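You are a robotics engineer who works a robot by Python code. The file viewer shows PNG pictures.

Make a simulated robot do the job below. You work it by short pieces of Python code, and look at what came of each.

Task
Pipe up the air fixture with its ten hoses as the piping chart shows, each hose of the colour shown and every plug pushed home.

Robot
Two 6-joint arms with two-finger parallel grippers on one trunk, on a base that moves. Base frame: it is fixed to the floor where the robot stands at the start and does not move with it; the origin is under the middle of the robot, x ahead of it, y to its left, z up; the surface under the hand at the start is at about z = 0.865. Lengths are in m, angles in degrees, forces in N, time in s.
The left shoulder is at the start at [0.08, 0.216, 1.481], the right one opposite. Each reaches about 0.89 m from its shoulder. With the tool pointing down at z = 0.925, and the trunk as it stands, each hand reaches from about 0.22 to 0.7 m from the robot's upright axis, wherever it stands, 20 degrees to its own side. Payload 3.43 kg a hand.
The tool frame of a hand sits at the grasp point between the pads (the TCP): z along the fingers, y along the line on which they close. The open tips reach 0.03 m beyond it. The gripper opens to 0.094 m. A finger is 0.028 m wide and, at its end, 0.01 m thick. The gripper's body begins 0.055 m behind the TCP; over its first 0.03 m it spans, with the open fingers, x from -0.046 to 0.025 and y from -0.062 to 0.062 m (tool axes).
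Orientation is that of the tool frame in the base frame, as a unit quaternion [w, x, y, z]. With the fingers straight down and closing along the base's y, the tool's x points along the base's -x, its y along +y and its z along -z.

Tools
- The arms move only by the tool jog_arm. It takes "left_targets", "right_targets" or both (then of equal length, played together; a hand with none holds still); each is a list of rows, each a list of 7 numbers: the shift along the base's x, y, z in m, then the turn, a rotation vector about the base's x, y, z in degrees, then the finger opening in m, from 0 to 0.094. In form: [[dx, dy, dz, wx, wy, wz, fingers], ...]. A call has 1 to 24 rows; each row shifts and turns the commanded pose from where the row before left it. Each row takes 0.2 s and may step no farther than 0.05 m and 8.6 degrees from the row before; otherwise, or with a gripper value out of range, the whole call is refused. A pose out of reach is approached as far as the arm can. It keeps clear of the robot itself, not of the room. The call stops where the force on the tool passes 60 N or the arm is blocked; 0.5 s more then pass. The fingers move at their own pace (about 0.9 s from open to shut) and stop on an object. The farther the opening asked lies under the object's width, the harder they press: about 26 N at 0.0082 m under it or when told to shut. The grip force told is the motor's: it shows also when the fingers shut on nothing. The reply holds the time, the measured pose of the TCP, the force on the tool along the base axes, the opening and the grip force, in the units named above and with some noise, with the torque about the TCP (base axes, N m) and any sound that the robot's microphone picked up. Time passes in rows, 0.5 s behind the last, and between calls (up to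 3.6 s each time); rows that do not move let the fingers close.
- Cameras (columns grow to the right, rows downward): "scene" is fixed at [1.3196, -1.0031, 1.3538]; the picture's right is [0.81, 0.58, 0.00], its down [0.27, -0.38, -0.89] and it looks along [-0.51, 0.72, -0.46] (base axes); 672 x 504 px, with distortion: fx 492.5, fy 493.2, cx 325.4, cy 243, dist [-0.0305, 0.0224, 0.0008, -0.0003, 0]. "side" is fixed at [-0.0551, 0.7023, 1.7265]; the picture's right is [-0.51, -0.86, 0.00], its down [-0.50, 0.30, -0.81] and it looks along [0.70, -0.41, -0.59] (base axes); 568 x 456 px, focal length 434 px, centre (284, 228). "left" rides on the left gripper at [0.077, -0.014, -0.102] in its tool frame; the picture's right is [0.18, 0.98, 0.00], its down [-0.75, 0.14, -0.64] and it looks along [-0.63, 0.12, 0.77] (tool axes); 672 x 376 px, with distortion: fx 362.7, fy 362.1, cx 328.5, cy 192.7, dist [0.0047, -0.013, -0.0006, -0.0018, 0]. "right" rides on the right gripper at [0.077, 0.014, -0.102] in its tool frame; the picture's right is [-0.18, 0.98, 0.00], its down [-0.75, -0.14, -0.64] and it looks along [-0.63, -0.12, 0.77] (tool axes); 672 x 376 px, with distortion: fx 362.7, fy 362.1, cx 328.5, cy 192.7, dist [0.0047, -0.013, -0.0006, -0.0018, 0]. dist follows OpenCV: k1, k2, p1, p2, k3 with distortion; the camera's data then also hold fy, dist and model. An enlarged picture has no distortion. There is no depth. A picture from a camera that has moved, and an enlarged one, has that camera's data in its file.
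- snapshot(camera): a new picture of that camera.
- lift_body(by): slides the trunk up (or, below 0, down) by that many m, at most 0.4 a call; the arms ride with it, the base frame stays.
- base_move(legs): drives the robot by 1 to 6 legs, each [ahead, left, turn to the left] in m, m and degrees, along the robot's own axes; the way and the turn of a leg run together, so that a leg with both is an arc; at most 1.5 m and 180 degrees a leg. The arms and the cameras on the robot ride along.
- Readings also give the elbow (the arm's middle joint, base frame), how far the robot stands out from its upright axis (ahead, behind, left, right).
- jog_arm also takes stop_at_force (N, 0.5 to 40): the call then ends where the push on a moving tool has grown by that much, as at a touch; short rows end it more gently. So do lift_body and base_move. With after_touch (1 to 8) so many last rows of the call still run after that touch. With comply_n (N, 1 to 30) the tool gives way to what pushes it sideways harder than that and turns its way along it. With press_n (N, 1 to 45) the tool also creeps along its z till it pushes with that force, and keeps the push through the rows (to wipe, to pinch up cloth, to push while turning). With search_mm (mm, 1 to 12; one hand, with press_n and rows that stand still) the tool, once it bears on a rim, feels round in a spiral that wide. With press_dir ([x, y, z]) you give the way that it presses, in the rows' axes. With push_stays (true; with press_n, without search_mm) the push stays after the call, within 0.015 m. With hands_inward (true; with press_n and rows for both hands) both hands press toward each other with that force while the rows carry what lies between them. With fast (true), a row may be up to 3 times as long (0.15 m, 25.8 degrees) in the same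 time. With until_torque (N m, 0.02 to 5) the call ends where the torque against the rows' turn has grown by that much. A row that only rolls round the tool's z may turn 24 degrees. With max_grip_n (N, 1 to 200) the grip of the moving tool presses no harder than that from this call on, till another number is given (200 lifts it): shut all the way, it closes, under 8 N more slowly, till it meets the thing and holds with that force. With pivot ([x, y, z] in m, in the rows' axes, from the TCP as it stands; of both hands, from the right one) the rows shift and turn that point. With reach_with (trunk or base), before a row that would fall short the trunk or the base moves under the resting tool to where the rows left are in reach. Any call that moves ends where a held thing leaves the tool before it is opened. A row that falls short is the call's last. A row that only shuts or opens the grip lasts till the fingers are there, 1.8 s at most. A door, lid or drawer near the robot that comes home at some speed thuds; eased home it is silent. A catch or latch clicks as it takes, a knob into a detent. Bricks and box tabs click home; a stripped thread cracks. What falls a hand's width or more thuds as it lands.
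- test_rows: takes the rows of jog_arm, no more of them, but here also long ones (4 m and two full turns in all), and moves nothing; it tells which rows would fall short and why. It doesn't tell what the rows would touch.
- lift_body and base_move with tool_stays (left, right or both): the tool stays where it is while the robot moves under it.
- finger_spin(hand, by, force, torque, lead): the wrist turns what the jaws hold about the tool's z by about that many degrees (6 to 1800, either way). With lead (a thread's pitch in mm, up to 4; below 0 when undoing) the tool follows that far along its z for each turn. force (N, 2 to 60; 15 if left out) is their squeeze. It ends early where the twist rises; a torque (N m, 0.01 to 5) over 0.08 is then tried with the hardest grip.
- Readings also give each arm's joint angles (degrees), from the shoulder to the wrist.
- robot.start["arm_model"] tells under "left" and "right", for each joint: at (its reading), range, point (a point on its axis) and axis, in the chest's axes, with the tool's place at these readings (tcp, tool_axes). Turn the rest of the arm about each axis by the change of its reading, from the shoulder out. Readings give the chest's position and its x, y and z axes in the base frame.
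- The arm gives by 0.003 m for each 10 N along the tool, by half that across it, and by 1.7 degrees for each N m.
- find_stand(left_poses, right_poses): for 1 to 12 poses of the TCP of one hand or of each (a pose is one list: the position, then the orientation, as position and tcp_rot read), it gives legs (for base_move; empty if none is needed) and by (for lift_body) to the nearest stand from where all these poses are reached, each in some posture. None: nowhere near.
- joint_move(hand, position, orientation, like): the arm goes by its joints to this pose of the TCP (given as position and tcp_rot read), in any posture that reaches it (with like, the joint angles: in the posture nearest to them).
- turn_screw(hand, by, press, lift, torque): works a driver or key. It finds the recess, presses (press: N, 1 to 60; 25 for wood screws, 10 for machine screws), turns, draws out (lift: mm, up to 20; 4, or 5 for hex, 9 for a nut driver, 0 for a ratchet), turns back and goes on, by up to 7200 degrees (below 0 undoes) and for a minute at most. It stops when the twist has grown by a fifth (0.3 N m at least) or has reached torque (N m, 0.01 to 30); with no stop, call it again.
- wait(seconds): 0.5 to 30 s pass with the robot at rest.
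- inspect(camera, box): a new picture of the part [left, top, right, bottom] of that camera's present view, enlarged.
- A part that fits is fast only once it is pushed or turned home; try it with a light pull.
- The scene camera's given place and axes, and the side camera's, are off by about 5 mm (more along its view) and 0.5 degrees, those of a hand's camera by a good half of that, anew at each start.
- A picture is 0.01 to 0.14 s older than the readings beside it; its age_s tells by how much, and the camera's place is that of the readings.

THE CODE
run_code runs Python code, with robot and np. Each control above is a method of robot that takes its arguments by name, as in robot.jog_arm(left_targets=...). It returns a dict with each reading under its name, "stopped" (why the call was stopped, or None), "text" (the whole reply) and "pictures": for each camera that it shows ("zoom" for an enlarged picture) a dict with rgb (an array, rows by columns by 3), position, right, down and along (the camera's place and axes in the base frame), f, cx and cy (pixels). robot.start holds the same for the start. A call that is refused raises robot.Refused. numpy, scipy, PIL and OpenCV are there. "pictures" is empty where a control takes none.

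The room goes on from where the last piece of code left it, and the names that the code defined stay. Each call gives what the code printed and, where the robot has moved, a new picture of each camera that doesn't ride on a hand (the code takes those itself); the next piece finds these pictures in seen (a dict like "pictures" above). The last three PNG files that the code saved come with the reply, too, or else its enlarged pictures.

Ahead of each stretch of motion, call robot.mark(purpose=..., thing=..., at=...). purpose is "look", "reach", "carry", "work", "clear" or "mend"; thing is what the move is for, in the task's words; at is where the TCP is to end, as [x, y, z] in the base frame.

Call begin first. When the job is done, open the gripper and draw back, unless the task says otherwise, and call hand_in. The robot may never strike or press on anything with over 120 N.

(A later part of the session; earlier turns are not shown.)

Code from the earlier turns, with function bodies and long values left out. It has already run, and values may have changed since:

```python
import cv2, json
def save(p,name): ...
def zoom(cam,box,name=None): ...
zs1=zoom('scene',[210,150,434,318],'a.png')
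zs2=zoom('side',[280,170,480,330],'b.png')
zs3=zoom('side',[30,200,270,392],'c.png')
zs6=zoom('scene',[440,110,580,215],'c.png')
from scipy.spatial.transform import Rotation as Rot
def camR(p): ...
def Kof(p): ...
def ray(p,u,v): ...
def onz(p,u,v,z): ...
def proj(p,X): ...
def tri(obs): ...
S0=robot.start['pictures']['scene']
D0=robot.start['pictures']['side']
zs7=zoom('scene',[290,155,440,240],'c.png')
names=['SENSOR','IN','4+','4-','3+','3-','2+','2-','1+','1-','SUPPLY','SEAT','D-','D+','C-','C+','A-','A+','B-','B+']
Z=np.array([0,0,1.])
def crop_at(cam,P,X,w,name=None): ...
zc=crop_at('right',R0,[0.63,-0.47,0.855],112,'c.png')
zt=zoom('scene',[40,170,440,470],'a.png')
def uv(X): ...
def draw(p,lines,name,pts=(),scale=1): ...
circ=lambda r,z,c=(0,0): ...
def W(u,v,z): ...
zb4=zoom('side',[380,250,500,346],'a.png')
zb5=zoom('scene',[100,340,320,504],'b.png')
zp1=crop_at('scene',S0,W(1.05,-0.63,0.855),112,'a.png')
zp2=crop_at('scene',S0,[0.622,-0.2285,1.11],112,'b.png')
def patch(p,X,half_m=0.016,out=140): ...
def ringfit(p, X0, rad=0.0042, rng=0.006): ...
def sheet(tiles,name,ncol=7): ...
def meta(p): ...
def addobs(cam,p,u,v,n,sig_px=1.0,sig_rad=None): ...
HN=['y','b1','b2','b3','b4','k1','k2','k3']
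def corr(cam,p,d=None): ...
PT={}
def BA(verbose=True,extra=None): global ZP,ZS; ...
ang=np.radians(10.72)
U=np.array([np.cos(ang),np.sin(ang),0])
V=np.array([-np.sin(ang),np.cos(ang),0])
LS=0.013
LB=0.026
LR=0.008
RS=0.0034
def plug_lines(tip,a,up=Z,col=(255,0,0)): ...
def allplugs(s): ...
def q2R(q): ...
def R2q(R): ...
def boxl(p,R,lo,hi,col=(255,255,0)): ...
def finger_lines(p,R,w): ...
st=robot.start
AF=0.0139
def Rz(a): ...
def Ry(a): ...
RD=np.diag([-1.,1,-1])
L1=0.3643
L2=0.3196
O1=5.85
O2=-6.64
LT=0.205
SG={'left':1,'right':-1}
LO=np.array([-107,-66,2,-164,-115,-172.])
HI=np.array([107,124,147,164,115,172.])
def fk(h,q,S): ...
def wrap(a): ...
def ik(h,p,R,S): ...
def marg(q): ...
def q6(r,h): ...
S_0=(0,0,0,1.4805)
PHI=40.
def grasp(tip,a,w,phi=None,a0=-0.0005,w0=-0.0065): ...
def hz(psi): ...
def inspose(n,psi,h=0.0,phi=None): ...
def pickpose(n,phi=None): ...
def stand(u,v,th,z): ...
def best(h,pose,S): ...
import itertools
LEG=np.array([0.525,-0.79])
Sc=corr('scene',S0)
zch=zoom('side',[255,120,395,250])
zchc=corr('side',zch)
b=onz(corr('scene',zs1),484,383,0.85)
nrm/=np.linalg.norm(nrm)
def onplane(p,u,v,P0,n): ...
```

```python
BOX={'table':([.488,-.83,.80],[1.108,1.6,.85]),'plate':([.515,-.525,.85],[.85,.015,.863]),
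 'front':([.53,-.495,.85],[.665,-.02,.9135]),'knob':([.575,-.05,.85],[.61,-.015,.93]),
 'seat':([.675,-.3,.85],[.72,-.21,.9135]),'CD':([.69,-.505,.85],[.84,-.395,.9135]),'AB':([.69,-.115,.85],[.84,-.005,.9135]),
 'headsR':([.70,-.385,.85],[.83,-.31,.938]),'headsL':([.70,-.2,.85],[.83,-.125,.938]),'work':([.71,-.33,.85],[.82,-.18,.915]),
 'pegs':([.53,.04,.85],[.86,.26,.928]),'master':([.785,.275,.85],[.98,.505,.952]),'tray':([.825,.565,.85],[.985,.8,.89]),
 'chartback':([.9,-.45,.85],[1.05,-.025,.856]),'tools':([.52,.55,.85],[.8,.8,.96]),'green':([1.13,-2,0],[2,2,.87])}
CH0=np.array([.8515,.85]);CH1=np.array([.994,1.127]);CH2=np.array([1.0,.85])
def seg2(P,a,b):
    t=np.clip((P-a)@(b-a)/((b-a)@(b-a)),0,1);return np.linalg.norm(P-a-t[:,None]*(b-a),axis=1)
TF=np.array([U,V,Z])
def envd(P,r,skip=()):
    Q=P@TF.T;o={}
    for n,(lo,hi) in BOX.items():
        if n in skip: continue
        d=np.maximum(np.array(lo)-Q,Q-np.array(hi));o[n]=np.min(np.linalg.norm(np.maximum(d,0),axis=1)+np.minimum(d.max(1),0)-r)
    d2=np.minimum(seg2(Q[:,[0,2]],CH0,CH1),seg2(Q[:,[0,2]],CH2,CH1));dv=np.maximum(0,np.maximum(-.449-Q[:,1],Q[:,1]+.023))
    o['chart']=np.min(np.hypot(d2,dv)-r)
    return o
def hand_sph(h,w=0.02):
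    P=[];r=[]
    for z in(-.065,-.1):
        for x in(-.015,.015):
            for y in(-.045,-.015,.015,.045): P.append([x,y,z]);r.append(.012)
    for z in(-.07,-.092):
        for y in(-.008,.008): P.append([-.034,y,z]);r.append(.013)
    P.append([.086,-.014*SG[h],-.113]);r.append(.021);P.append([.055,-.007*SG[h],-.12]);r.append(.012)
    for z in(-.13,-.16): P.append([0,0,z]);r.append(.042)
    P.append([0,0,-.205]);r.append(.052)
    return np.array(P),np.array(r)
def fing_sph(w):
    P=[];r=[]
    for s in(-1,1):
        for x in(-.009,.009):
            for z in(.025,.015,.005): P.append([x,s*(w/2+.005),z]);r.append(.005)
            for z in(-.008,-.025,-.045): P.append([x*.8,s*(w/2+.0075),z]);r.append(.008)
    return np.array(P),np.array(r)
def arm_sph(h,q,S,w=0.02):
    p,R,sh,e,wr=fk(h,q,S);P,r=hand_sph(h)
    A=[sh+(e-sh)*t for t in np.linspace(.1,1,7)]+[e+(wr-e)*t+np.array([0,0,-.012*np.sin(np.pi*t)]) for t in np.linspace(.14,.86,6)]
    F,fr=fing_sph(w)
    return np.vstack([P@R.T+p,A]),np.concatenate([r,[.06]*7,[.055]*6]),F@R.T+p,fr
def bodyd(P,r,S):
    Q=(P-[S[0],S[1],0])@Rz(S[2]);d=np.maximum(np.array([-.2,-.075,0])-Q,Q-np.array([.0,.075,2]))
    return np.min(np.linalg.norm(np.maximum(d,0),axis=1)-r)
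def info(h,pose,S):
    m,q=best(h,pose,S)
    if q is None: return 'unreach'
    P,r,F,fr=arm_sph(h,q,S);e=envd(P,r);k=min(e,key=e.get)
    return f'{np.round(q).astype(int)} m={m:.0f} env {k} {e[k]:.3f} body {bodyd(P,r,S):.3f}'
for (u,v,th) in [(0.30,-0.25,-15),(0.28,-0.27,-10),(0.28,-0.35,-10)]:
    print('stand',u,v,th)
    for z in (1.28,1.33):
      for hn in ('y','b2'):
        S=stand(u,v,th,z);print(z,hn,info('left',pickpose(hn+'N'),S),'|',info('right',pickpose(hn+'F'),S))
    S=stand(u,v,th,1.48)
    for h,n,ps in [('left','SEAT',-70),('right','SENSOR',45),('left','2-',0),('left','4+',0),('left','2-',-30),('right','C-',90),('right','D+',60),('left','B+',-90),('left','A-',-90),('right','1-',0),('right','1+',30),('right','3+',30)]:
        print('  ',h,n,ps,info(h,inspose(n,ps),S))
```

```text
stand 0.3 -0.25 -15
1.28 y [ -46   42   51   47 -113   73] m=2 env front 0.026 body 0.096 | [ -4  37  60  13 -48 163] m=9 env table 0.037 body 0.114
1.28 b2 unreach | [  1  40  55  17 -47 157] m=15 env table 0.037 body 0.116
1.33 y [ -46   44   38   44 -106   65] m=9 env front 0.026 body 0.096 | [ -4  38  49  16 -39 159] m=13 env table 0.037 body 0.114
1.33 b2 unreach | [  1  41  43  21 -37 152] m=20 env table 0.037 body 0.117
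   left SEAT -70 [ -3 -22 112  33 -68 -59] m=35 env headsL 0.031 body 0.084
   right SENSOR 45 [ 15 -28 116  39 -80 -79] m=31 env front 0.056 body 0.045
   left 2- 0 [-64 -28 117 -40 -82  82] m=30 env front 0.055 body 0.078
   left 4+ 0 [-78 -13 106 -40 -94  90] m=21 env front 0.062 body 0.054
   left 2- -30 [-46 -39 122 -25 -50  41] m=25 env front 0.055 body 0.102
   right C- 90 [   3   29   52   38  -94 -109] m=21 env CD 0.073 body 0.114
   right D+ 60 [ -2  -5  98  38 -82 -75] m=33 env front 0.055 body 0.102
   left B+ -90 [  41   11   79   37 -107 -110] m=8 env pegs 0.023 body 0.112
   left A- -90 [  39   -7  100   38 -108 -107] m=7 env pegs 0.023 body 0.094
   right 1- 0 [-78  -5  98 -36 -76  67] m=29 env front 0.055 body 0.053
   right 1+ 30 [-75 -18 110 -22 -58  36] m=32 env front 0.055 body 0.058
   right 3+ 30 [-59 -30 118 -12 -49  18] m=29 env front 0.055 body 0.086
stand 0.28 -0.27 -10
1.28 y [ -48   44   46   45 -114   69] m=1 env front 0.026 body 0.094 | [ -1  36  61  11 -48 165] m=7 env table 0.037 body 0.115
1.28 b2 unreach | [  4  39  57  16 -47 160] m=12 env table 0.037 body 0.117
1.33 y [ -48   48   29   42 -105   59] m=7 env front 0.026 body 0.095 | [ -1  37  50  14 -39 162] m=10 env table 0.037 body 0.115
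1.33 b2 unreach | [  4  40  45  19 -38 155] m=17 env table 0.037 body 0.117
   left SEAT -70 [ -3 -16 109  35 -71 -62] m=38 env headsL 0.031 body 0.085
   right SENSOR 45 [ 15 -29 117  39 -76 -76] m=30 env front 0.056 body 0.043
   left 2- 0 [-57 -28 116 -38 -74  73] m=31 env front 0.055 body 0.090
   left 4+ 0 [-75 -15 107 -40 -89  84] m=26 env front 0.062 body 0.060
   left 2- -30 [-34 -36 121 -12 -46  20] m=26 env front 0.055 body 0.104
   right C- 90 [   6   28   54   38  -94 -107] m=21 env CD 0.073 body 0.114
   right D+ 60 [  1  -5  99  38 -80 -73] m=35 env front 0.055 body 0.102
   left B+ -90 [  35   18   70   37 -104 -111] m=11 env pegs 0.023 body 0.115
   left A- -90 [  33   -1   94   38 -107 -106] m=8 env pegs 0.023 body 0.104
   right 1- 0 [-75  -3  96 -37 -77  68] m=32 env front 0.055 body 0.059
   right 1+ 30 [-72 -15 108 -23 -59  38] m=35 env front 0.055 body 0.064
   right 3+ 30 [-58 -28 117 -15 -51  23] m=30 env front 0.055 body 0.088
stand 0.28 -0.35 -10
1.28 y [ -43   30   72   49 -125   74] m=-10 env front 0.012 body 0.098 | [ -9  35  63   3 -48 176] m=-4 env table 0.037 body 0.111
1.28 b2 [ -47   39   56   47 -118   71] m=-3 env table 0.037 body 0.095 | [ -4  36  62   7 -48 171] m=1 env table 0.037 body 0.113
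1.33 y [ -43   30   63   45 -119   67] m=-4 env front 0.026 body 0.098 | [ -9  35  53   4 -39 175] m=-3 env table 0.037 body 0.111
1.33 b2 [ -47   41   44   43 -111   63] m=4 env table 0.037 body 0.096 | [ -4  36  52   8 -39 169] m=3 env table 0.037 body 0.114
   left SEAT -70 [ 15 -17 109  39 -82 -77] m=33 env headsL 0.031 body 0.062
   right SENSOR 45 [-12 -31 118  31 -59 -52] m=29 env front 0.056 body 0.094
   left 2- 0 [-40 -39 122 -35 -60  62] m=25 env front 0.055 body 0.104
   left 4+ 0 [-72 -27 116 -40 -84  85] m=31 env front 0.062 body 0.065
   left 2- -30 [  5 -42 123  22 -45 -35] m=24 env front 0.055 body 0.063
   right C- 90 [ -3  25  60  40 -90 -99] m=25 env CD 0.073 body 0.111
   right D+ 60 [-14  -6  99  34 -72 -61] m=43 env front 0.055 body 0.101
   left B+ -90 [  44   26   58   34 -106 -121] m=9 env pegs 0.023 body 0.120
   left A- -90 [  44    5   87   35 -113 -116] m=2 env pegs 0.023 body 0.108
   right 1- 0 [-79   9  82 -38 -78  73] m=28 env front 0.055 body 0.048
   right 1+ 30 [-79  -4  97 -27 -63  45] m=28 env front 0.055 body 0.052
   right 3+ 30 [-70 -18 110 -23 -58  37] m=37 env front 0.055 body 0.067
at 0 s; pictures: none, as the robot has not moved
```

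```python
LEG=np.array([0.545,-0.775])
def bestq(h,pose,S):
    s=ik(h,*pose,S)
    if not s: return -99,None
    return marg(s[0]),s[0]
for phN in (45,50):
 for hn in ['y','b2','b4','k1','k3']:
    out=[]
    pF=pickpose(hn+'F',42);pN=pickpose(hn+'N',phN)
    for u,v,th in itertools.product([.15,.2,.25,.3],np.arange(-.7,-.1,.05),range(-60,31,10)):
        if np.hypot(u-LEG[0],v-LEG[1])<0.39: continue
        mF=max([(min(bestq('left',pF,stand(u,v,th,z))[0],10)+z,z) for z in np.arange(1.25,1.501,.025)])
        if mF[0]<3: continue
        mN=max([(bestq('right',pN,stand(u,v,th,z))[0],z) for z in np.arange(1.3,1.501,.025)])
        out.append((min(mF[0],mN[0]),u,v,th,mF[1],mN[1]))
    out.sort(key=lambda t:-t[0])
    for o in out[:4]: print(phN,hn,np.round(o,2),info('left',pF,stand(*o[1:4],o[4])),'|',info('right',pN,stand(*o[1:4],o[5])))
```

```text
45 y [  9.43   0.2   -0.5  -10.     1.25   1.5 ] [ -16   56   31  -30  -46 -139] m=9 env table 0.041 body 0.112 | [ -28   31   32   13 -106   16] m=9 env front 0.026 body 0.104
45 y [  7.68   0.3   -0.3  -40.     1.4    1.5 ] [  -6   40   34  -48  -48 -107] m=12 env table 0.041 body 0.114 | [ -33   30   32   -5 -107   -7] m=8 env front 0.026 body 0.102
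45 y [  7.33   0.25  -0.5  -20.     1.4    1.5 ] [  -8   38   36  -38  -37 -127] m=14 env table 0.041 body 0.112 | [ -39   28   37   14 -108   18] m=7 env front 0.026 body 0.100
45 y [  7.13   0.3   -0.45 -40.     1.5    1.5 ] [   7   25   40  -51  -33 -110] m=18 env table 0.041 body 0.113 | [ -50   32   29    8 -106   10] m=7 env front 0.026 body 0.091
45 b2 [  8.84   0.2   -0.55 -10.     1.25   1.5 ] [ -17   56   30  -29  -45 -140] m=8 env table 0.041 body 0.112 | [ -27   30   33   13 -106   16] m=9 env table 0.045 body 0.104
45 b2 [  7.93   0.3   -0.35 -40.     1.4    1.5 ] [  -6   40   33  -48  -47 -108] m=11 env table 0.041 body 0.114 | [ -32   31   32   -6 -107   -8] m=8 env table 0.045 body 0.102
45 b2 [  6.98   0.3   -0.25 -40.     1.25   1.47] [ -12   54   34  -42  -62 -115] m=12 env table 0.041 body 0.113 | [ -21   34   32  -14 -108  -19] m=7 env table 0.045 body 0.107
45 b2 [  6.6    0.3   -0.45 -40.     1.47   1.5 ] [   2   29   38  -50  -37 -108] m=16 env table 0.041 body 0.113 | [ -44   29   34    3 -108    4] m=7 env table 0.045 body 0.097
45 b4 [  7.65   0.3   -0.45 -40.     1.42   1.5 ] [  -3   38   33  -48  -42 -108] m=11 env table 0.041 body 0.114 | [ -36   32   30   -2 -106   -2] m=8 env table 0.045 body 0.100
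45 b4 [  4.51   0.3   -0.35 -40.     1.3    1.47] [ -10   49   34  -43  -56 -115] m=12 env table 0.041 body 0.114 | [ -25   32   35  -10 -110  -14] m=5 env table 0.045 body 0.105
45 b4 [  3.87   0.2   -0.55 -20.     1.25   1.47] [ -11   55   31  -31  -47 -136] m=9 env table 0.041 body 0.114 | [ -29   37   26    8 -107   10] m=4 env table 0.045 body 0.103
45 b4 [  3.51   0.3   -0.4  -50.     1.42   1.45] [   4   37   35  -49  -45 -107] m=13 env table 0.041 body 0.116 | [ -39   38   29   -7 -111   -9] m=4 env table 0.045 body 0.099
45 k1 [  8.43   0.3   -0.45 -40.     1.37   1.5 ] [  -7   39   39  -45  -52 -112] m=17 env table 0.041 body 0.113 | [ -31   31   31   -7 -107   -8] m=8 env table 0.045 body 0.103
45 k1 [  4.59   0.3   -0.35 -40.     1.25   1.47] [ -13   58   25  -44  -60 -111] m=3 env table 0.041 body 0.114 | [ -20   35   29  -15 -107  -19] m=7 env table 0.045 body 0.107
45 k1 [  4.31   0.25  -0.5  -30.     1.3    1.5 ] [ -11   47   39  -38  -53 -124] m=17 env table 0.041 body 0.113 | [ -28   34   26   -1 -105   -2] m=4 env table 0.045 body 0.104
45 k1 [  4.21   0.25  -0.45 -40.     1.32   1.45] [  -3   47   34  -42  -51 -117] m=12 env table 0.041 body 0.116 | [ -32   39   26   -6 -110   -8] m=4 env table 0.045 body 0.103
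45 k3 [  3.95   0.3   -0.4  -50.     1.3    1.42] [  -3   47   38  -43  -61 -113] m=16 env table 0.041 body 0.117 | [ -29   41   28  -16 -111  -22] m=4 env table 0.045 body 0.104
45 k3 [  3.51   0.25  -0.5  -40.     1.3    1.45] [  -4   46   40  -40  -56 -121] m=18 env table 0.041 body 0.116 | [ -31   40   26   -7 -110   -9] m=4 env table 0.045 body 0.103
45 k3 [  3.21   0.3   -0.45 -40.     1.3    1.47] [ -10   47   39  -43  -59 -115] m=17 env table 0.041 body 0.113 | [ -25   30   39  -12 -112  -16] m=3 env table 0.045 body 0.105
45 k3 [  2.55   0.3   -0.45 -50.     1.37   1.45] [   1   40   37  -46  -53 -109] m=15 env table 0.041 body 0.116 | [ -34   40   25  -12 -108  -16] m=3 env table 0.045 body 0.102
50 y [ 11.28   0.2   -0.55 -10.     1.27   1.5 ] [ -12   49   40  -25  -46 -145] m=18 env table 0.041 body 0.113 | [ -34   29   38   16 -103   23] m=12 env front 0.027 body 0.101
50 y [ 11.25   0.3   -0.2  -40.     1.25   1.5 ] [ -12   53   35  -43  -63 -115] m=13 env table 0.041 body 0.113 | [ -21   30   35  -13 -104  -18] m=11 env front 0.027 body 0.106
50 y [ 10.53   0.2   -0.45 -20.     1.27   1.5 ] [ -10   51   36  -32  -48 -135] m=14 env table 0.041 body 0.114 | [ -32   32   33    8 -104   11] m=11 env front 0.027 body 0.102
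50 y [  8.98   0.25  -0.5  -30.     1.45   1.5 ] [   3   33   36  -42  -32 -122] m=14 env table 0.041 body 0.115 | [ -47   33   31   11 -102   16] m=9 env front 0.027 body 0.094
50 b2 [ 11.25   0.3   -0.25 -40.     1.25   1.5 ] [ -12   54   34  -42  -62 -115] m=12 env table 0.041 body 0.113 | [ -20   31   34  -13 -103  -19] m=12 env table 0.052 body 0.107
50 b2 [ 11.05   0.2   -0.5  -20.     1.27   1.5 ] [ -10   51   36  -31  -47 -136] m=14 env table 0.041 body 0.114 | [ -31   31   33    7 -104   10] m=11 env table 0.052 body 0.102
50 b2 [  9.04   0.3   -0.3  -50.     1.4    1.47] [   2   39   34  -48  -49 -106] m=12 env table 0.041 body 0.116 | [ -35   35   33  -10 -106  -15] m=9 env table 0.052 body 0.101
50 b2 [  8.54   0.25  -0.5  -40.     1.45   1.47] [  10   30   42  -41  -35 -123] m=20 env table 0.041 body 0.116 | [ -49   36   31    6 -106    9] m=9 env table 0.052 body 0.092
50 b4 [  9.68   0.3   -0.35 -40.     1.3    1.5 ] [ -10   49   34  -43  -56 -115] m=12 env table 0.041 body 0.114 | [ -24   29   37  -10 -105  -14] m=10 env table 0.052 body 0.105
50 b4 [  8.38   0.25  -0.5  -40.     1.4    1.47] [   4   36   40  -40  -42 -122] m=18 env table 0.041 body 0.116 | [ -42   36   30    2 -106    3] m=8 env table 0.052 body 0.098
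50 b4 [  8.29   0.2   -0.55 -20.     1.25   1.5 ] [ -11   55   31  -31  -47 -136] m=9 env table 0.041 body 0.114 | [ -30   33   30    7 -103   10] m=8 env table 0.052 body 0.103
50 b4 [  7.97   0.25  -0.45 -40.     1.35   1.47] [   0   41   41  -39  -48 -123] m=19 env table 0.041 body 0.116 | [ -37   36   30   -1 -106   -2] m=8 env table 0.052 body 0.100
50 k1 [  8.84   0.3   -0.4  -50.     1.37   1.47] [   1   39   40  -45  -53 -110] m=18 env table 0.041 body 0.116 | [ -34   36   31  -11 -105  -15] m=9 env table 0.052 body 0.102
50 k1 [  8.7    0.25  -0.45 -40.     1.32   1.47] [  -3   47   34  -42  -51 -117] m=12 env table 0.041 body 0.116 | [ -31   35   32   -6 -106   -8] m=9 env table 0.052 body 0.103
50 k1 [  8.22   0.3   -0.4  -40.     1.32   1.5 ] [ -10   48   33  -45  -55 -111] m=11 env table 0.041 body 0.114 | [ -25   27   41  -10 -107  -15] m=8 env table 0.052 body 0.104
50 k1 [  7.05   0.25  -0.45 -30.     1.25   1.5 ] [ -14   57   28  -40  -55 -120] m=6 env table 0.041 body 0.113 | [ -22   26   42   -5 -108   -8] m=7 env table 0.052 body 0.105
50 k3 [  9.06   0.25  -0.5  -40.     1.3    1.47] [  -4   46   40  -40  -56 -121] m=18 env table 0.041 body 0.116 | [ -31   35   31   -7 -106   -9] m=9 env table 0.052 body 0.103
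50 k3 [  8.64   0.3   -0.45 -40.     1.3    1.5 ] [ -10   47   39  -43  -59 -115] m=17 env table 0.041 body 0.113 | [ -24   27   41  -11 -106  -16] m=9 env table 0.052 body 0.105
50 k3 [  8.01   0.3   -0.45 -50.     1.37   1.47] [   1   40   37  -46  -53 -109] m=15 env table 0.041 body 0.116 | [ -34   36   30  -11 -104  -16] m=8 env table 0.052 body 0.102
50 k3 [  7.71   0.3   -0.4  -50.     1.3    1.45] [  -3   47   38  -43  -61 -113] m=16 env table 0.041 body 0.117 | [ -28   37   33  -15 -107  -22] m=8 env table 0.052 body 0.104
at 0 s; pictures: none, as the robot has not moved
```

```python
from scipy.optimize import minimize
def mq(h,pose,S):
    s=ik(h,*pose,S)
    if s: return marg(s[0])
    Rb=Rz(S[2]);sh=np.array([S[0],S[1],S[3]])+Rb@[0.0796,0.2156*SG[h],0]
    return -10-300*(np.linalg.norm(pose[0]-pose[1][:,2]*LT-sh)-L1-L2)
def optstand(tasks,x0s,umax=0.31,legd=0.385,zmax=1.495,thr=(-62,62)):
    def f(x):
        S=stand(x[0],x[1],x[2]*100,x[3])
        pen=500*(max(0,x[0]-umax)+max(0,legd-np.hypot(x[0]-LEG[0],x[1]-LEG[1]))+max(0,x[3]-zmax)+max(0,thr[0]/100-x[2])+max(0,x[2]-thr[1]/100))
        return -min(mq(h,p,S) for h,p in tasks)+pen
    b=None
    for x0 in x0s:
        r=minimize(f,[x0[0],x0[1],x0[2]/100,x0[3]],method='Nelder-Mead',options=dict(maxfev=900,initial_simplex=np.array([x0[0],x0[1],x0[2]/100,x0[3]])+np.vstack([np.zeros(4),np.diag([-.05,.05,.1,-.05])])))
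        if b is None or r.fun<b.fun: b=r
    return np.array([b.x[0],b.x[1],b.x[2]*100,b.x[3]]),-b.fun
for phN in (45,48,52):
  for hn in ['y','b1','b3','b4','k1','k3']:
    pF=pickpose(hn+'F',40);pN=pickpose(hn+'N',phN)
    x,m=optstand([('left',pF),('right',pN)],[(0.3,-0.42,-40,1.48),(0.3,-0.4,-55,1.4),(0.22,-0.55,-30,1.42)])
    S=stand(*x);print(phN,hn,np.round(x,3),round(m,1),info('left',pF,S),'|',info('right',pN,S))
```

```text
45 y [  0.291  -0.428 -39.554   1.495] 8.1 [  5  30  30 -61 -32 -98] m=8 env table 0.037 body 0.115 | [ -47   32   30    6 -107    7] m=8 env front 0.026 body 0.094
45 b1 [  0.308  -0.435 -45.035   1.495] 7.9 [   8   23   42  -55  -36 -104] m=20 env table 0.037 body 0.113 | [ -49   32   30    3 -107    4] m=8 env table 0.045 body 0.092
45 b3 [  0.3    -0.477 -42.814   1.495] 7.8 [  5  31  30 -61 -34 -95] m=8 env table 0.037 body 0.115 | [ -46   32   30    3 -107    3] m=8 env table 0.045 body 0.095
45 b4 [  0.31   -0.415 -51.292   1.462] 5.6 [  6  36  28 -59 -39 -96] m=6 env table 0.037 body 0.117 | [ -42   37   28   -6 -109   -8] m=6 env table 0.045 body 0.098
45 k1 [  0.31   -0.439 -52.839   1.458] 5.6 [  6  36  28 -58 -42 -94] m=6 env table 0.037 body 0.117 | [ -41   38   28   -9 -109  -12] m=6 env table 0.045 body 0.099
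45 k3 [  0.31   -0.453 -56.009   1.431] 4.4 [  7  38  30 -55 -46 -97] m=8 env table 0.037 body 0.118 | [ -39   41   26  -13 -111  -17] m=4 env table 0.045 body 0.099
48 y [  0.307  -0.469 -46.302   1.495] 9.8 [  16   15   56  -46  -34 -117] m=34 env table 0.037 body 0.111 | [ -58   32   32    8 -105   11] m=10 env front 0.027 body 0.083
48 b1 [  0.305  -0.474 -47.252   1.495] 9.5 [  15   17   53  -48  -35 -114] m=31 env table 0.037 body 0.112 | [ -56   32   32    6 -105    8] m=10 env table 0.049 body 0.086
48 b3 [  0.294  -0.483 -45.379   1.495] 9.3 [   9   28   35  -58  -34 -100] m=13 env table 0.037 body 0.115 | [ -49   32   31    3 -106    3] m=9 env table 0.049 body 0.093
48 b4 [  0.31   -0.47  -56.836   1.463] 6.9 [  18   20   55  -46  -41 -115] m=33 env table 0.037 body 0.113 | [ -52   37   29   -2 -108   -3] m=7 env table 0.050 body 0.089
48 k1 [  0.271  -0.505 -48.605   1.459] 6.6 [   9   35   29  -57  -36 -100] m=7 env table 0.037 body 0.118 | [ -45   38   29   -3 -108   -4] m=7 env table 0.049 body 0.097
48 k3 [  0.31   -0.47  -56.608   1.451] 7.0 [  8  36  29 -57 -44 -95] m=7 env table 0.037 body 0.118 | [ -41   39   29  -11 -108  -16] m=7 env table 0.049 body 0.098
52 y [  0.289  -0.421 -49.047   1.495] 11.3 [  16   22   45  -52  -34 -109] m=23 env table 0.037 body 0.114 | [ -54   32   33    3 -104    5] m=11 env front 0.028 body 0.087
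52 b1 [  0.279  -0.496 -43.952   1.495] 11.7 [  15   22   45  -50  -31 -114] m=23 env table 0.037 body 0.114 | [ -56   32   34    7 -103   11] m=12 env front 0.055 body 0.086
52 b3 [  0.278  -0.498 -45.947   1.495] 11.4 [  12   29   33  -58  -31 -102] m=11 env table 0.037 body 0.116 | [ -51   32   33    3 -104    5] m=11 env table 0.055 body 0.090
52 b4 [  0.308  -0.472 -53.121   1.495] 11.3 [  13   27   36  -58  -35 -100] m=14 env table 0.037 body 0.116 | [ -50   32   33   -2 -104   -2] m=11 env table 0.055 body 0.092
52 k1 [  0.308  -0.472 -55.787   1.486] 10.8 [ 12  30  33 -59 -39 -95] m=11 env table 0.037 body 0.117 | [ -46   34   33   -6 -104   -9] m=11 env table 0.055 body 0.095
52 k3 [  0.31   -0.433 -61.471   1.436] 8.5 [ 12  37  30 -55 -46 -96] m=8 env table 0.037 body 0.119 | [ -41   40   30  -13 -107  -21] m=8 env table 0.055 body 0.098
at 0 s; pictures: none, as the robot has not moved
```

```python
from scipy.interpolate import PchipInterpolator
from scipy.spatial.transform import Slerp
PH={'left':40.,'right':47.}
LAST=robot.start; LOG=[]
def upd(r):
    global LAST
    if 'left_position' in r: LAST=r; LOG.append({k:v for k,v in r.items() if k!='pictures'})
    return r
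def curS(r=None):
    r=r or LAST;c=np.array(r['chest position']);a=np.array(r['chest axes']);b=r['robot x, y, heading']
    return ((c[0]+b[0])/2,(c[1]+b[1])/2,np.degrees(np.arctan2(a[0][1],a[0][0])),c[2])
def cur(h,r=None):
    r=r or LAST;return np.array(r[h+'_position'],float),q2R(r[h+'_tcp_rot'])
def Suv(S): return np.array([S[0]*U[0]+S[1]*U[1],S[0]*V[0]+S[1]*V[1],S[2]-np.degrees(ang),S[3]])
def arcleg(S0_,S1):
    d=Rz(S0_[2])[:2,:2].T@(np.array(S1[:2])-S0_[:2]);t=np.radians(wrap(S1[2]-S0_[2]))
    if abs(t)<1e-4: return [float(d[0]),float(d[1]),0.]
    Vm=np.array([[np.sin(t),-(1-np.cos(t))],[1-np.cos(t),np.sin(t)]])/t;a=np.linalg.solve(Vm,d)
    return [float(a[0]),float(a[1]),float(np.degrees(t))]
def arcat(S,leg,s):
    t=np.radians(leg[2])*s
    Vm=np.eye(2) if abs(t)<1e-6 else np.array([[np.sin(t),-(1-np.cos(t))],[1-np.cos(t),np.sin(t)]])/t
    d=Rz(S[2])[:2,:2]@Vm@np.array(leg[:2])*s;return (S[0]+d[0],S[1]+d[1],S[2]+leg[2]*s,S[3])
HELD={'left':None,'right':None}   # plug in the tool frame: (tip, axis)
def plug_in_tool(h):
    p,R=grasp(np.zeros(3),[1,0,0],Z,PH[h]);return R.T@(-p),R.T@np.array([1.,0,0])
def plugw(h,p,R):
    t,a=HELD[h] or plug_in_tool(h);return p+R@t,R@a
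def check(seq,label='',fing=True,verbose=True):
    # seq: list of (S,{hand:q},{hand:width})
    res={};hh=(9,0);hose=[]
    for i,(S,qs,ws) in enumerate(seq):
        sp={};rel={}
        for h,q in qs.items():
            P,r,F,fr=arm_sph(h,q,S,ws[h]);e=envd(P,r);k=min(e,key=e.get)
            p,R=fk(h,q,S)[:2];t,a=plugw(h,p,R);rel[h]=t-a*0.047
            if HELD[h]: F=np.vstack([F,t-a*0.003]);fr=np.append(fr,0.004)
            ef=envd(F,fr);kf=min(ef,key=ef.get);sp[h]=(np.vstack([P,F]),np.concatenate([r,fr]))
            for key,val in((h+' arm',(e[k],k)),(h+' fing',(ef[kf],kf)),(h+' body',(bodyd(P,r,S),'')),(h+' marg',(marg(q),''))):
                if key not in res or val[0]<res[key][0]: res[key]=(val[0],val[1],round(i/max(1,len(seq)-1),2))
        if len(sp)==2:
            d=np.min(np.linalg.norm(sp['left'][0][:,None]-sp['right'][0][None],axis=2)-sp['left'][1][:,None]-sp['right'][1][None])
            if d<hh[0]: hh=(d,round(i/max(1,len(seq)-1),2))
            hose.append(np.linalg.norm(rel['left']-rel['right']))
    if verbose: print(label,'; '.join(f'{k} {v[0]:.3f} {v[1]}@{v[2]}' for k,v in res.items()),f'| hands {hh[0]:.3f}@{hh[1]}',f'| span {min(hose):.3f}..{max(hose):.3f}' if hose else '')
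    return res,hh,hose
def curq(): return {h:q6(LAST,h) for h in SG}
def curw(): return {h:float(np.clip(LAST[h+'_width'],0,0.094)) for h in SG}
def chk_drive(S1,S=None,qs=None,ws=None):
    S=S or curS();leg=arcleg(S,S1);qs=qs or curq();ws=ws or curw()
    seq=[(arcat(S,leg,s),qs,ws) for s in np.linspace(0,1,25)];check(seq,'drive')
    B=np.array([Suv(s[0]) for s in seq]);print('  leg',np.round(leg,3),'umax',B[:,0].max().round(3),'leg dist',np.linalg.norm(B[:,:2]-LEG,axis=1).min().round(3))
    return leg
def nearq(h,p,R,S,q0):
    s=ik(h,p,R,S)
    if not s: raise ValueError(f'unreachable {h} {uv(p)}')
    return min(s,key=lambda q:np.abs(q-q0).sum())
def hpath(h,wps,S,start=None,mode='j',ts=None,N=200):
    # wps: list of (p,R,width); returns dense p,R,w,q
    p0,R0_,w0=start or (*cur(h),WCMD[h])
    if start is None: q0=nearq(h,p0,R0_,S,q6(LAST,h))
    else: q0=ik(h,p0,R0_,S)[0]
    Ps=[p0]+[w[0] for w in wps];Rs=[R0_]+[w[1] for w in wps];Ws=[w0]+[w[2] for w in wps];Q=[q0]
    for p,R in zip(Ps[1:],Rs[1:]): Q.append(nearq(h,p,R,S,Q[-1]) if mode=='c' else ik(h,p,R,S)[0])
    if ts is None:
        c=[max(np.linalg.norm(Ps[i+1]-Ps[i])/0.045,np.degrees(Rot.from_matrix(Rs[i+1]@Rs[i].T).magnitude())/8,1.5) for i in range(len(wps))]
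        ts=np.r_[0,np.cumsum(c)]/np.sum(c)
    s=np.linspace(0,1,N);w=np.interp(s,ts,Ws)
    if mode=='j':
        q=PchipInterpolator(ts,np.array(Q))(s);o=[fk(h,x,S)[:2] for x in q];p=np.array([x[0] for x in o]);R=np.array([x[1] for x in o])
    else:
        p=PchipInterpolator(ts,np.array(Ps))(s);R=Slerp(ts,Rot.from_matrix(np.array(Rs)))(np.clip(s,0,ts[-1])).as_matrix();q=[q0]
        for a,b in zip(p[1:],R[1:]): q.append(nearq(h,a,b,S,q[-1]))
        q=np.array(q)
    return dict(p=p,R=R,w=w,q=q)
WCMD={'left':0.094,'right':0.094}
def mkrows(paths,vmax=0.042,wmax=8.0,qmax=11.,nmin=2):
    N=len(next(iter(paths.values()))['p']);c=np.full(N-1,1e-6)
    for P in paths.values():
        r=Rot.from_matrix(P['R']);c=np.maximum.reduce([c,np.linalg.norm(np.diff(P['p'],axis=0),axis=1)/vmax,np.degrees((r[1:]*r[:-1].inv()).magnitude())/wmax,np.abs(np.diff(P['q'],axis=0)).max(1)/qmax])
    C=np.r_[0,np.cumsum(c)];n=nmin
    while True:
        k=np.arange(n);v=np.minimum(1,np.minimum((k+0.8)/2.2,(n-1-k+0.6)/2.4))
        if v.sum()>=C[-1]: break
        n+=1
    s=np.interp(np.r_[0,np.cumsum(v)]/v.sum()*C[-1],C,np.arange(N));s[-1]=N-1;out={}
    for h,P in paths.items():
        p=np.array([np.interp(s,np.arange(N),P['p'][:,i]) for i in range(3)]).T;r=Slerp(np.arange(N),Rot.from_matrix(P['R']))(s);w=np.interp(s,np.arange(N),P['w'])
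        out[h]=np.c_[np.diff(p,axis=0),np.degrees((r[1:]*r[:-1].inv()).as_rotvec()),np.clip(w[1:],0,0.094)].tolist()
    return out
def chk_paths(paths,S,label='',other=None):
    N=len(next(iter(paths.values()))['p']);q=other or curq()
    return check([(S,{h:(paths[h]['q'][i] if h in paths else q[h]) for h in SG},{h:(max(paths[h]['w'][i],0.014) if h in paths else max(WCMD[h],0.014)) for h in SG}) for i in np.linspace(0,N-1,50).astype(int)],label)
def brief(r):
    print('  t',r.get('time_s'),'stopped',r['stopped'],*[f"\n   {h}: uv {uv(r[h+'_position'])} F {r[h+'_contact_force']} w {r[h+'_width']} g {r[h+'_grasp_force']} q {np.round(q6(r,h)).astype(int)}" for h in SG],'\n   stand',Suv(curS(r)))
    known=('left_','right_','time_s','trunk','robot x','stands out','chest')
    for l in r['text'].split('\n'):
        if not l.startswith(known): print('   >',l)
def run(rows,quiet=False,**kw):
    n=len(next(iter(rows.values())));k=int(np.ceil(n/24));m=int(np.ceil(n/k))
    for i in range(0,n,m):
        r=upd(robot.jog_arm(**{h+'_targets':v[i:i+m] for h,v in rows.items()},**kw))
        for h,v in rows.items(): WCMD[h]=v[min(i+m,n)-1][6]
        if r['stopped']: break
    if not quiet or r['stopped']: brief(r)
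    return r
def off(pose,d,w): return (pose[0]+np.array(d),pose[1],w)
Sy=stand(0.30,-0.45,-44,1.4805)
leg=chk_drive(Sy)
pF=pickpose('yF',PH['left']);pN=pickpose('yN',PH['right'])
for dz in(0,0.045):
  for z in (1.4805,1.495):
    S=(*Sy[:3],z);print(info('left',off(pF,Z*dz,0)[:2],S),'|',info('right',off(pN,Z*dz,0)[:2],S))
paths={h:hpath(h,[off(ps,Z*0.05,0.02)],Sy,start=(*fk(h,curq()[h],Sy)[:2],0.094)) for h,ps in(('left',pF),('right',pN))}
chk_paths(paths,Sy);print(len(mkrows(paths)['left']))
```

```text
drive left arm 0.115 headsL@0.38; left fing 0.032 headsL@0.38; left body 0.106 @0.46; left marg 5.500 @0.0; right arm 0.227 headsR@0.17; right fing 0.152 headsR@0.17; right body 0.115 @0.29; right marg 0.400 @0.0 | hands 0.299@0.96 | span 0.436..0.436
  leg [  0.481  -0.265 -33.28 ] umax 0.3 leg dist 0.407
[  12   18   53  -46  -37 -116] m=31 env table 0.037 body 0.112 | [ -54   29   39    7 -111   10] m=4 env front 0.027 body 0.088
[  12   20   48  -50  -34 -111] m=26 env table 0.037 body 0.112 | [ -54   32   31    7 -106    9] m=9 env front 0.027 body 0.088
[  12   15   67  -38  -44 -127] m=45 env chart 0.075 body 0.110 | [ -54   25   56    8 -123   11] m=-8 env front 0.052 body 0.088
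[  12   16   63  -40  -42 -124] m=41 env chart 0.075 body 0.111 | [ -54   26   51    7 -119   11] m=-4 env front 0.052 body 0.088
 left arm 0.071 chart@0.71; left fing 0.051 table@0.73; left body 0.106 @0.0; left marg 5.500 @0.0; right arm 0.056 front@1.0; right fing 0.054 table@1.0; right body 0.088 @1.0; right marg -8.957 @1.0 | hands -0.011@1.0 | span 0.307..0.466
20
at 0 s; pictures: none, as the robot has not moved
```

```python
def hhd(ql,qr,S):
    a=arm_sph('left',ql,S);b=arm_sph('right',qr,S)
    return np.min(np.linalg.norm(a[0][:,None]-b[0][None],axis=2)-a[1][:,None]-b[1][None])
def optpair(pL,pR,x0s,umax=0.31,legd=0.385,zmax=1.495,thr=(-65,65),k=250):
    def f(x):
        S=stand(x[0],x[1],x[2]*100,x[3])
        pen=500*(max(0,x[0]-umax)+max(0,legd-np.hypot(x[0]-LEG[0],x[1]-LEG[1]))+max(0,x[3]-zmax)+max(0,thr[0]/100-x[2])+max(0,x[2]-thr[1]/100))
        m=min(mq('left',pL,S),mq('right',pR,S))
        if m>-10: m=min(m,k*hhd(ik('left',*pL,S)[0],ik('right',*pR,S)[0],S))
        return -m+pen
    b=None
    for x0 in x0s:
        x=np.array([x0[0],x0[1],x0[2]/100,x0[3]])
        for it in range(2):
            r=minimize(f,x,method='Nelder-Mead',options=dict(maxfev=400,initial_simplex=x+np.vstack([np.zeros(4),np.diag([-.03,.03,.08,-.03])])));x=r.x
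        if b is None or r.fun<b.fun: b=r
    return np.array([b.x[0],b.x[1],b.x[2]*100,b.x[3]]),-b.fun
for phF,phN in ((40,47),(45,47),(45,50)):
  for hn in ['y','b3','k3']:
    pF=pickpose(hn+'F',phF);pN=pickpose(hn+'N',phN)
    x,m=optpair(pF,pN,[(0.3,-0.40,-40,1.48),(0.3,-0.4,-55,1.42)])
    S=stand(*x);print(phF,phN,hn,np.round(x,3),round(m,1),info('left',pF,S),'|',info('right',pN,S),round(hhd(ik('left',*pF,S)[0],ik('right',*pN,S)[0],S),3))
```

```text
40 47 y [  0.31   -0.329 -49.849   1.485] 7.0 [  6  32  29 -61 -39 -92] m=7 env table 0.037 body 0.116 | [ -44   32   33   -4 -108   -5] m=7 env front 0.027 body 0.097 0.028
40 47 b3 [  0.31   -0.419 -49.869   1.491] 7.2 [  7  31  29 -61 -38 -92] m=7 env table 0.037 body 0.116 | [ -45   34   29   -3 -106   -4] m=7 env table 0.048 body 0.097 0.029
Traceback (most recent call last):
  File "code19", line 22, in <module>
    x,m=optpair(pF,pN,[(0.3,-0.40,-40,1.48),(0.3,-0.4,-55,1.42)])
        ~~~~~~~^^^^^^^^^^^^^^^^^^^^^^^^^^^^^^^^^^^^^^^^^^^^^^^^^^
  File "code19", line 16, in optpair
    r=minimize(f,x,method='Nelder-Mead',options=dict(maxfev=400,initial_simplex=x+np.vstack([np.zeros(4),np.diag([-.03,.03,.08,-.03])])));x=r.x
  File "code19", line 10, in f
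    if m>-10: m=min(m,k*hhd(ik('left',*pL,S)[0],ik('right',*pR,S)[0],S))
                                                ~~~~~~~~~~~~~~~~~^^^
IndexError: list index out of range
at 0 s; pictures: none, as the robot has not moved
```

```python
def mq(h,pose,S):
    s=ik(h,*pose,S)
    if s: return max(marg(s[0]),-9.9) if s[0][2]<22 else marg(s[0])
    Rb=Rz(S[2]);sh=np.array([S[0],S[1],S[3]])+Rb@[0.0796,0.2156*SG[h],0]
    return -10.5-300*abs(np.linalg.norm(pose[0]-pose[1][:,2]*LT-sh)-L1-L2)
def rel_test(poses,S):
    # ask test_rows about poses that are meant for stand S, shifted to the present stand
    Sc_=curS();T=Rz(Sc_[2]-S[2]);kw={}
    for h,pl in poses.items():
        p0,R0_=cur(h);rows=[]
        for p,R in pl:
            p=T@(p-[S[0],S[1],S[3]])+[Sc_[0],Sc_[1],Sc_[3]];R=T@R
            rows.append(list(p-p0)+list(np.degrees(Rot.from_matrix(R@R0_.T).as_rotvec()))+[0.02]);p0,R0_=p,R
        kw[h+'_targets']=rows
    return robot.test_rows(**kw)['text']
PS={}
for phF,phN in ((40,47),(44,48)):
  for hn in ['y','b3','k3']:
    pF=pickpose(hn+'F',phF);pN=pickpose(hn+'N',phN)
    x,m=optpair(pF,pN,[(0.3,-0.36,-48,1.48),(0.3,-0.42,-58,1.42)],k=300)
    S=stand(*x);print(phF,phN,hn,np.round(x,3),round(m,1),info('left',pF,S),'|',info('right',pN,S),round(hhd(ik('left',*pF,S)[0],ik('right',*pN,S)[0],S),3))
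    if hn=='y':
        paths={h:hpath(h,[off(ps,Z*0.0,0.02)],S,start=(*fk(h,curq()[h],S)[:2],0.094)) for h,ps in(('left',pF),('right',pN))}
        print(rel_test({h:[(P['p'][i],P['R'][i]) for i in np.linspace(20,199,10).astype(int)] for h,P in paths.items()},S))
```

```text
40 47 y [  0.31   -0.327 -50.722   1.485] 8.2 [  7  32  30 -60 -39 -93] m=8 env table 0.037 body 0.116 | [ -45   34   30   -4 -107   -6] m=8 env front 0.027 body 0.097 0.027
every row is in reach
40 47 b3 [  0.31   -0.418 -49.944   1.489] 8.4 [  7  31  30 -61 -38 -93] m=8 env table 0.037 body 0.115 | [ -45   33   30   -3 -107   -4] m=8 env table 0.048 body 0.097 0.028
40 47 k3 [  0.31   -0.453 -56.935   1.438] 5.8 [  8  38  28 -57 -45 -95] m=6 env table 0.037 body 0.118 | [ -40   40   28  -13 -109  -18] m=6 env table 0.048 body 0.099 0.035
44 48 y [  0.31   -0.353 -50.005   1.495] 9.3 [  10   29   36  -51  -39 -104] m=14 env table 0.044 body 0.115 | [ -47   32   31   -2 -106   -3] m=9 env front 0.027 body 0.094 0.034
every row is in reach
44 48 b3 [  0.299  -0.454 -47.139   1.495] 9.3 [   9   31   32  -52  -36 -104] m=10 env table 0.044 body 0.116 | [ -47   32   31    0 -106    0] m=9 env table 0.049 body 0.094 0.034
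44 48 k3 [  0.31   -0.47  -56.601   1.451] 7.0 [   9   37   31  -50  -45 -102] m=9 env table 0.044 body 0.118 | [ -41   39   29  -11 -108  -16] m=7 env table 0.049 body 0.098 0.044
at 0 s; pictures: scene, side
```

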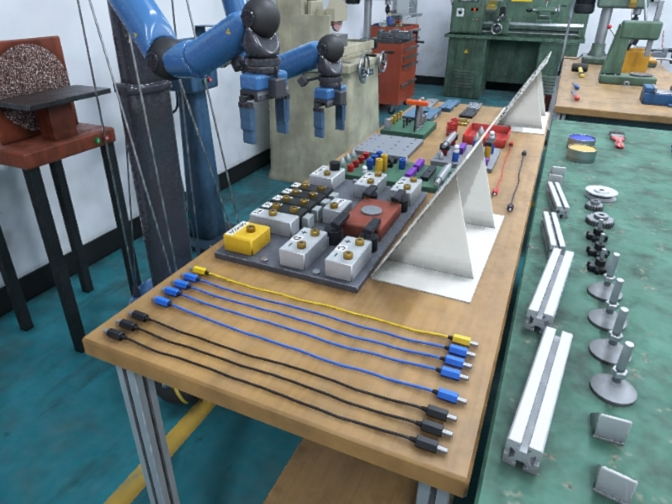

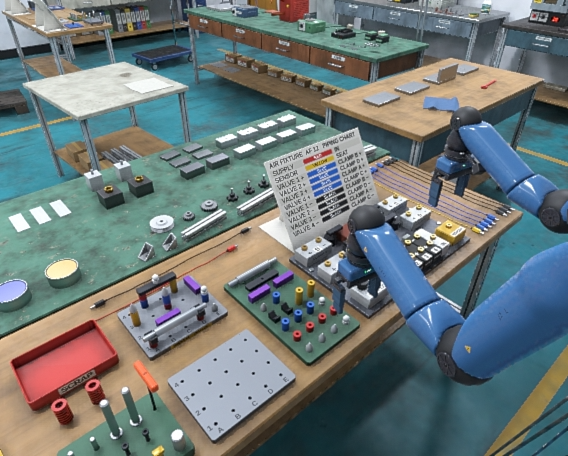

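```python
PH={'left':42.,'right':47.}
pF=pickpose('yF',PH['left']);pN=pickpose('yN',PH['right'])
x,m=optpair(pF,pN,[(0.3,-0.36,-48,1.48)],k=300,zmax=1.4805,umax=0.305);print(x,m)
Sy=stand(x[0],x[1],x[2],1.4805);leg=chk_drive(Sy)
robot.mark(purpose='reach',thing='yellow hose',at=[float(a) for a in pN[0]])
r=upd(robot.base_move(legs=[leg]));brief(r);print(r['text'])
```

```text
[  0.305   -0.3354 -50.9377   1.4805] 7.769116869053462
drive left arm 0.115 headsL@0.42; left fing 0.032 headsL@0.42; left body 0.106 @0.46; left marg 5.500 @0.0; right arm 0.228 headsR@0.17; right fing 0.154 front@0.0; right body 0.115 @0.17; right marg 0.400 @0.0 | hands 0.299@0.17 | span 0.435..0.435
  leg [  0.444  -0.134 -40.218] umax 0.305 leg dist 0.501
  t 5.0 stopped None 
   left: uv [ 0.7594 -0.6128  1.001 ] F [-0.7, -0.2, -0.2] w 0.0936 g 0.1 q [  -5   12   98    0 -110    5] 
   right: uv [ 0.5173 -0.9624  1.097 ] F [-0.5, -0.6, 0.2] w 0.094 g 0.1 q [   1   35   80    0 -114   -1] 
   stand [  0.305   -0.3365 -50.9621   1.4811]
time_s: 5.0
left_position: [0.8601, -0.4609, 1.001]
left_tcp_rot: [0.001, 0.343, 0.939, -0.001]
left_contact_force: [-0.7, -0.2, -0.2]
left_wrist_torque: [0.02, 0.04, 0.0]
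left_width: 0.0936
left_grasp_force: 0.1
left_joint angles: [-5.1, 11.9, 0.0, 97.6, 0.0, -109.6, 5.1]
left_elbow: [0.6435, -0.2411, 1.1344]
right_position: [0.6873, -0.8494, 1.097]
right_tcp_rot: [0.0, 0.343, 0.939, 0.001]
right_contact_force: [-0.5, -0.6, 0.2]
right_wrist_torque: [-0.01, 0.02, -0.01]
right_width: 0.094
right_grasp_force: 0.1
right_joint angles: [1.4, 34.7, 0.0, 79.8, 0.0, -114.5, -1.4]
right_elbow: [0.4625, -0.646, 1.2034]
trunk travel left (down, up): [-0.812, 0.028]
robot x, y, heading: [0.3625, -0.2751, -39.8]
stands out: [0.666, 0.383, 0.327, 0.371]
chest position: [0.362, -0.2727, 1.4811]
chest axes: [[0.7633, -0.646, 0.0007], [0.646, 0.7633, -0.0005], [-0.0002, 0.0008, 1.0]]
at 5 s; pictures: scene, side
```

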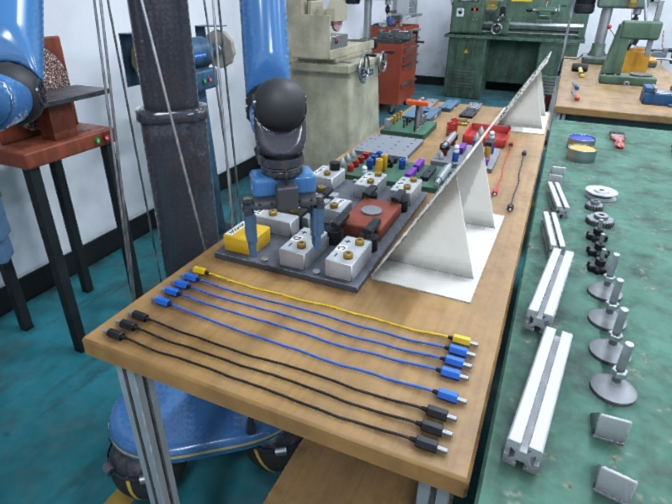

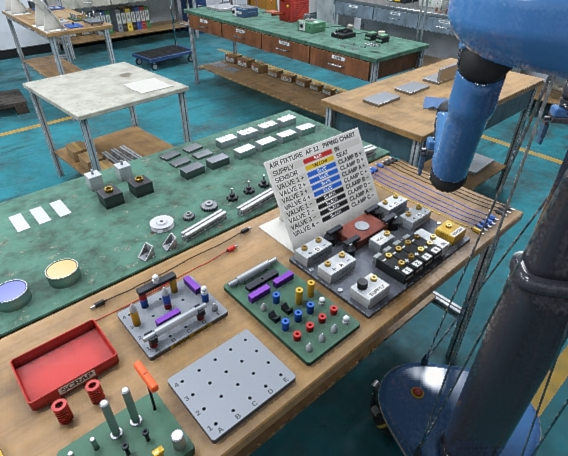

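```python
def snap(cam,name=None):
    p=robot.snapshot(camera=cam)['pictures'][cam]
    if name: save(p,name)
    return p
def crop(cam,X,w=None,name=None,P=None):
    P=P or snap(cam);H,Wd=P['rgb'].shape[:2];w=w or int(np.ceil(Wd/6))
    c=proj(corr(cam,P),X)[0];h=w*H/Wd
    l=int(np.clip(round(c[0]-w/2),0,Wd-w));t=int(np.clip(round(c[1]-h/2),0,H-h))
    return zoom(cam,[l,t,l+w,int(t+h)],name)
def obs_sockets(cam,ns,name=None,thr=0.82,rng=0.004,add=True):
    P=snap(cam);H,Wd=P['rgb'].shape[:2];tiles=[];out={}
    for n in ns:
        Pc=corr(cam,P)
        if (PT[n]-Pc['position'])@Pc['along']<0.05: continue
        c=proj(Pc,PT[n])[0]
        if not(12<c[0]<Wd-12 and 12<c[1]<H-12): continue
        p=crop(cam,PT[n],P=P);pc=corr(cam,p);X,sc=ringfit(pc,PT[n],rng=rng)
        t,c,s=patch(pc,X);cv2.drawMarker(t,(70,70),(255,0,0),cv2.MARKER_CROSS,7,1);cv2.putText(t,f'{n} {sc:.2f}',(2,12),0,0.45,(0,255,0),1);tiles.append(t)
        if sc>thr:
            out[n]=X-PT[n]
            if add: addobs(cam,p,*c,n,sig_rad=(np.hypot(0.0008/np.linalg.norm(X-p['position']),0.001) if cam in SG else None))
    if name and tiles: sheet(tiles,name)
    return out
o=obs_sockets('side',['2+','2-','1+','1-','SUPPLY','SEAT','A-','A+'],'a.png');print({k:np.round(v*1000,1) for k,v in o.items()})
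L1p=snap('left','b.png')
zoom('scene',[90,370,330,504],'c.png');
```

```text
{'2+': array([-0.2, -0.2,  0. ]), '2-': array([-0.4,  0. ,  0. ]), '1+': array([-0.2, -0.2,  0. ]), '1-': array([-0.4,  0. ,  0. ]), 'SUPPLY': array([-0.2,  0. ,  0. ]), 'SEAT': array([ 0.2, -0.2,  0. ]), 'A-': array([-0.2,  0. ,  0. ]), 'A+': array([0., 0., 0.])}
at 5 s; pictures: a.png, b.png, c.png
```

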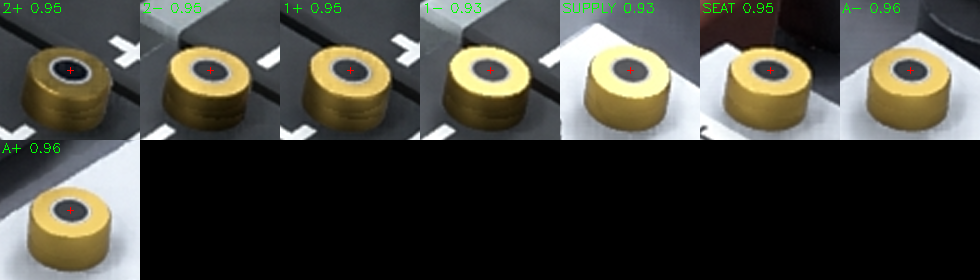

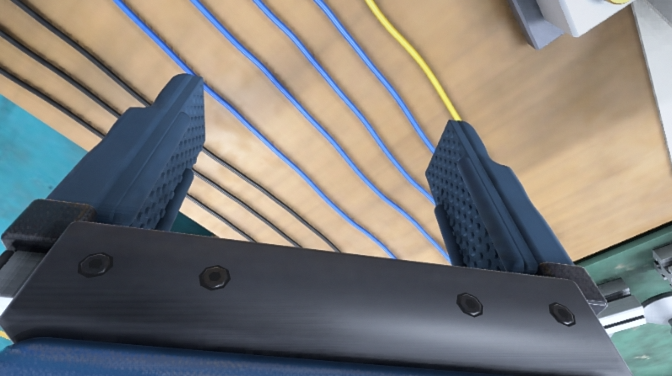

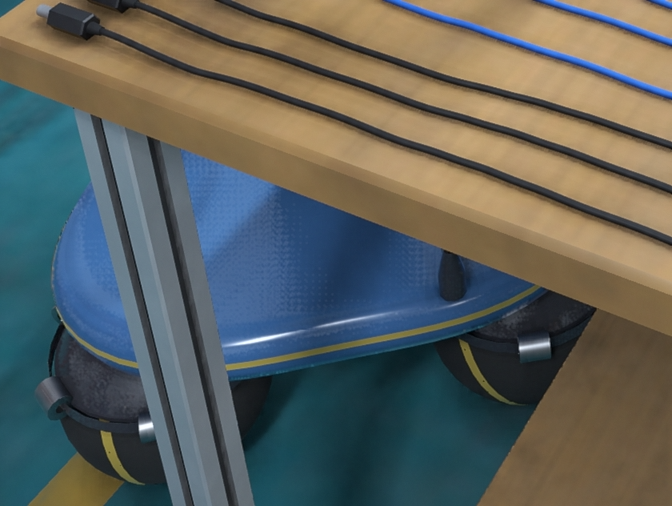

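```python
def tilt(pose,deg,pivot=None):
    # turn about the closing axis through the finger's low corner; deg>0 stands the tool more upright at the pick
    p,R=pose;c=p+R@[-0.014,0,0.03] if pivot is None else pivot
    R2=R@Ry(-deg);return c+R2@R.T@(p-c),R2
def hoverpick(h,pose,dz=0.03):
    ps=tilt(pose,7) if h=='right' else pose
    return ps[0]+Z*dz,ps[1]
S=curS()
hv={'left':hoverpick('left',pF),'right':hoverpick('right',pN)}
for h in SG: print(uv(hv[h][0]),uv(hv[h][1][:,2]),info(h,hv[h],S),'|',info(h,{'left':pF,'right':pN}[h],S))
paths={'left':hpath('left',[(*hv['left'],0.02)],S),'right':hpath('right',[(*hv['right'],0.02)],S)}
chk_paths(paths,S);rows=mkrows(paths);print(len(rows['left']))
for h in SG: print(np.array([uv(paths[h]['p'][i]) for i in range(0,200,25)]))
print(robot.test_rows(left_targets=rows['left'],right_targets=rows['right'])['text'])
```

```text
[ 1.0359 -0.579   0.912 ] [ 0.7427  0.0266 -0.6691] [   9   25   50  -46  -46 -112] m=28 env table 0.071 body 0.114 | [   9   29   36  -53  -40 -102] m=14 env table 0.041 body 0.115
[ 0.5487 -0.5782  0.914 ] [-0.5878 -0.0004 -0.809 ] [ -46   23   59   -3 -118   -6] m=-3 env front 0.046 body 0.095 | [ -46   35   29   -4 -107   -5] m=7 env front 0.027 body 0.096
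 left arm 0.057 chart@0.67; left fing 0.034 table@1.0; left body 0.106 @0.0; left marg 5.543 @0.0; right arm 0.046 front@1.0; right fing 0.033 table@1.0; right body 0.095 @1.0; right marg -2.674 @1.0 | hands 0.034@1.0 | span 0.349..0.466
19
[[ 0.7594 -0.6128  1.001 ]
 [ 0.8023 -0.6155  0.9817]
 [ 0.8447 -0.6138  0.9652]
 [ 0.8855 -0.6088  0.9518]
 [ 0.9235 -0.602   0.9411]
 [ 0.9583 -0.5947  0.9325]
 [ 0.989  -0.5879  0.9254]
 [ 1.0153 -0.5825  0.9188]]
[[ 0.5173 -0.9624  1.097 ]
 [ 0.547  -0.9146  1.0696]
 [ 0.5692 -0.8643  1.0433]
 [ 0.5837 -0.8128  1.0181]
 [ 0.5906 -0.7611  0.9943]
 [ 0.59   -0.7106  0.9718]
 [ 0.5822 -0.6623  0.9507]
 [ 0.5679 -0.6174  0.9312]]
right hand would fall short: row 6, 8, 10, 12, 13, 14, 15, 16, 17, 19 (row 6: joint 5 at its end (1 is at the shoulder); short by 0.02 m and 3.0 degrees; no clear posture reaches the last pose from here; it does with the base -0.071 m ahead and 0.071 to the left; it does with the tool turned by [10.0, -9.0, -6.0] degrees about the base axes; with reach_with the robot looks for a place from which the rows are in reach)
at 5 s; pictures: scene, side
```

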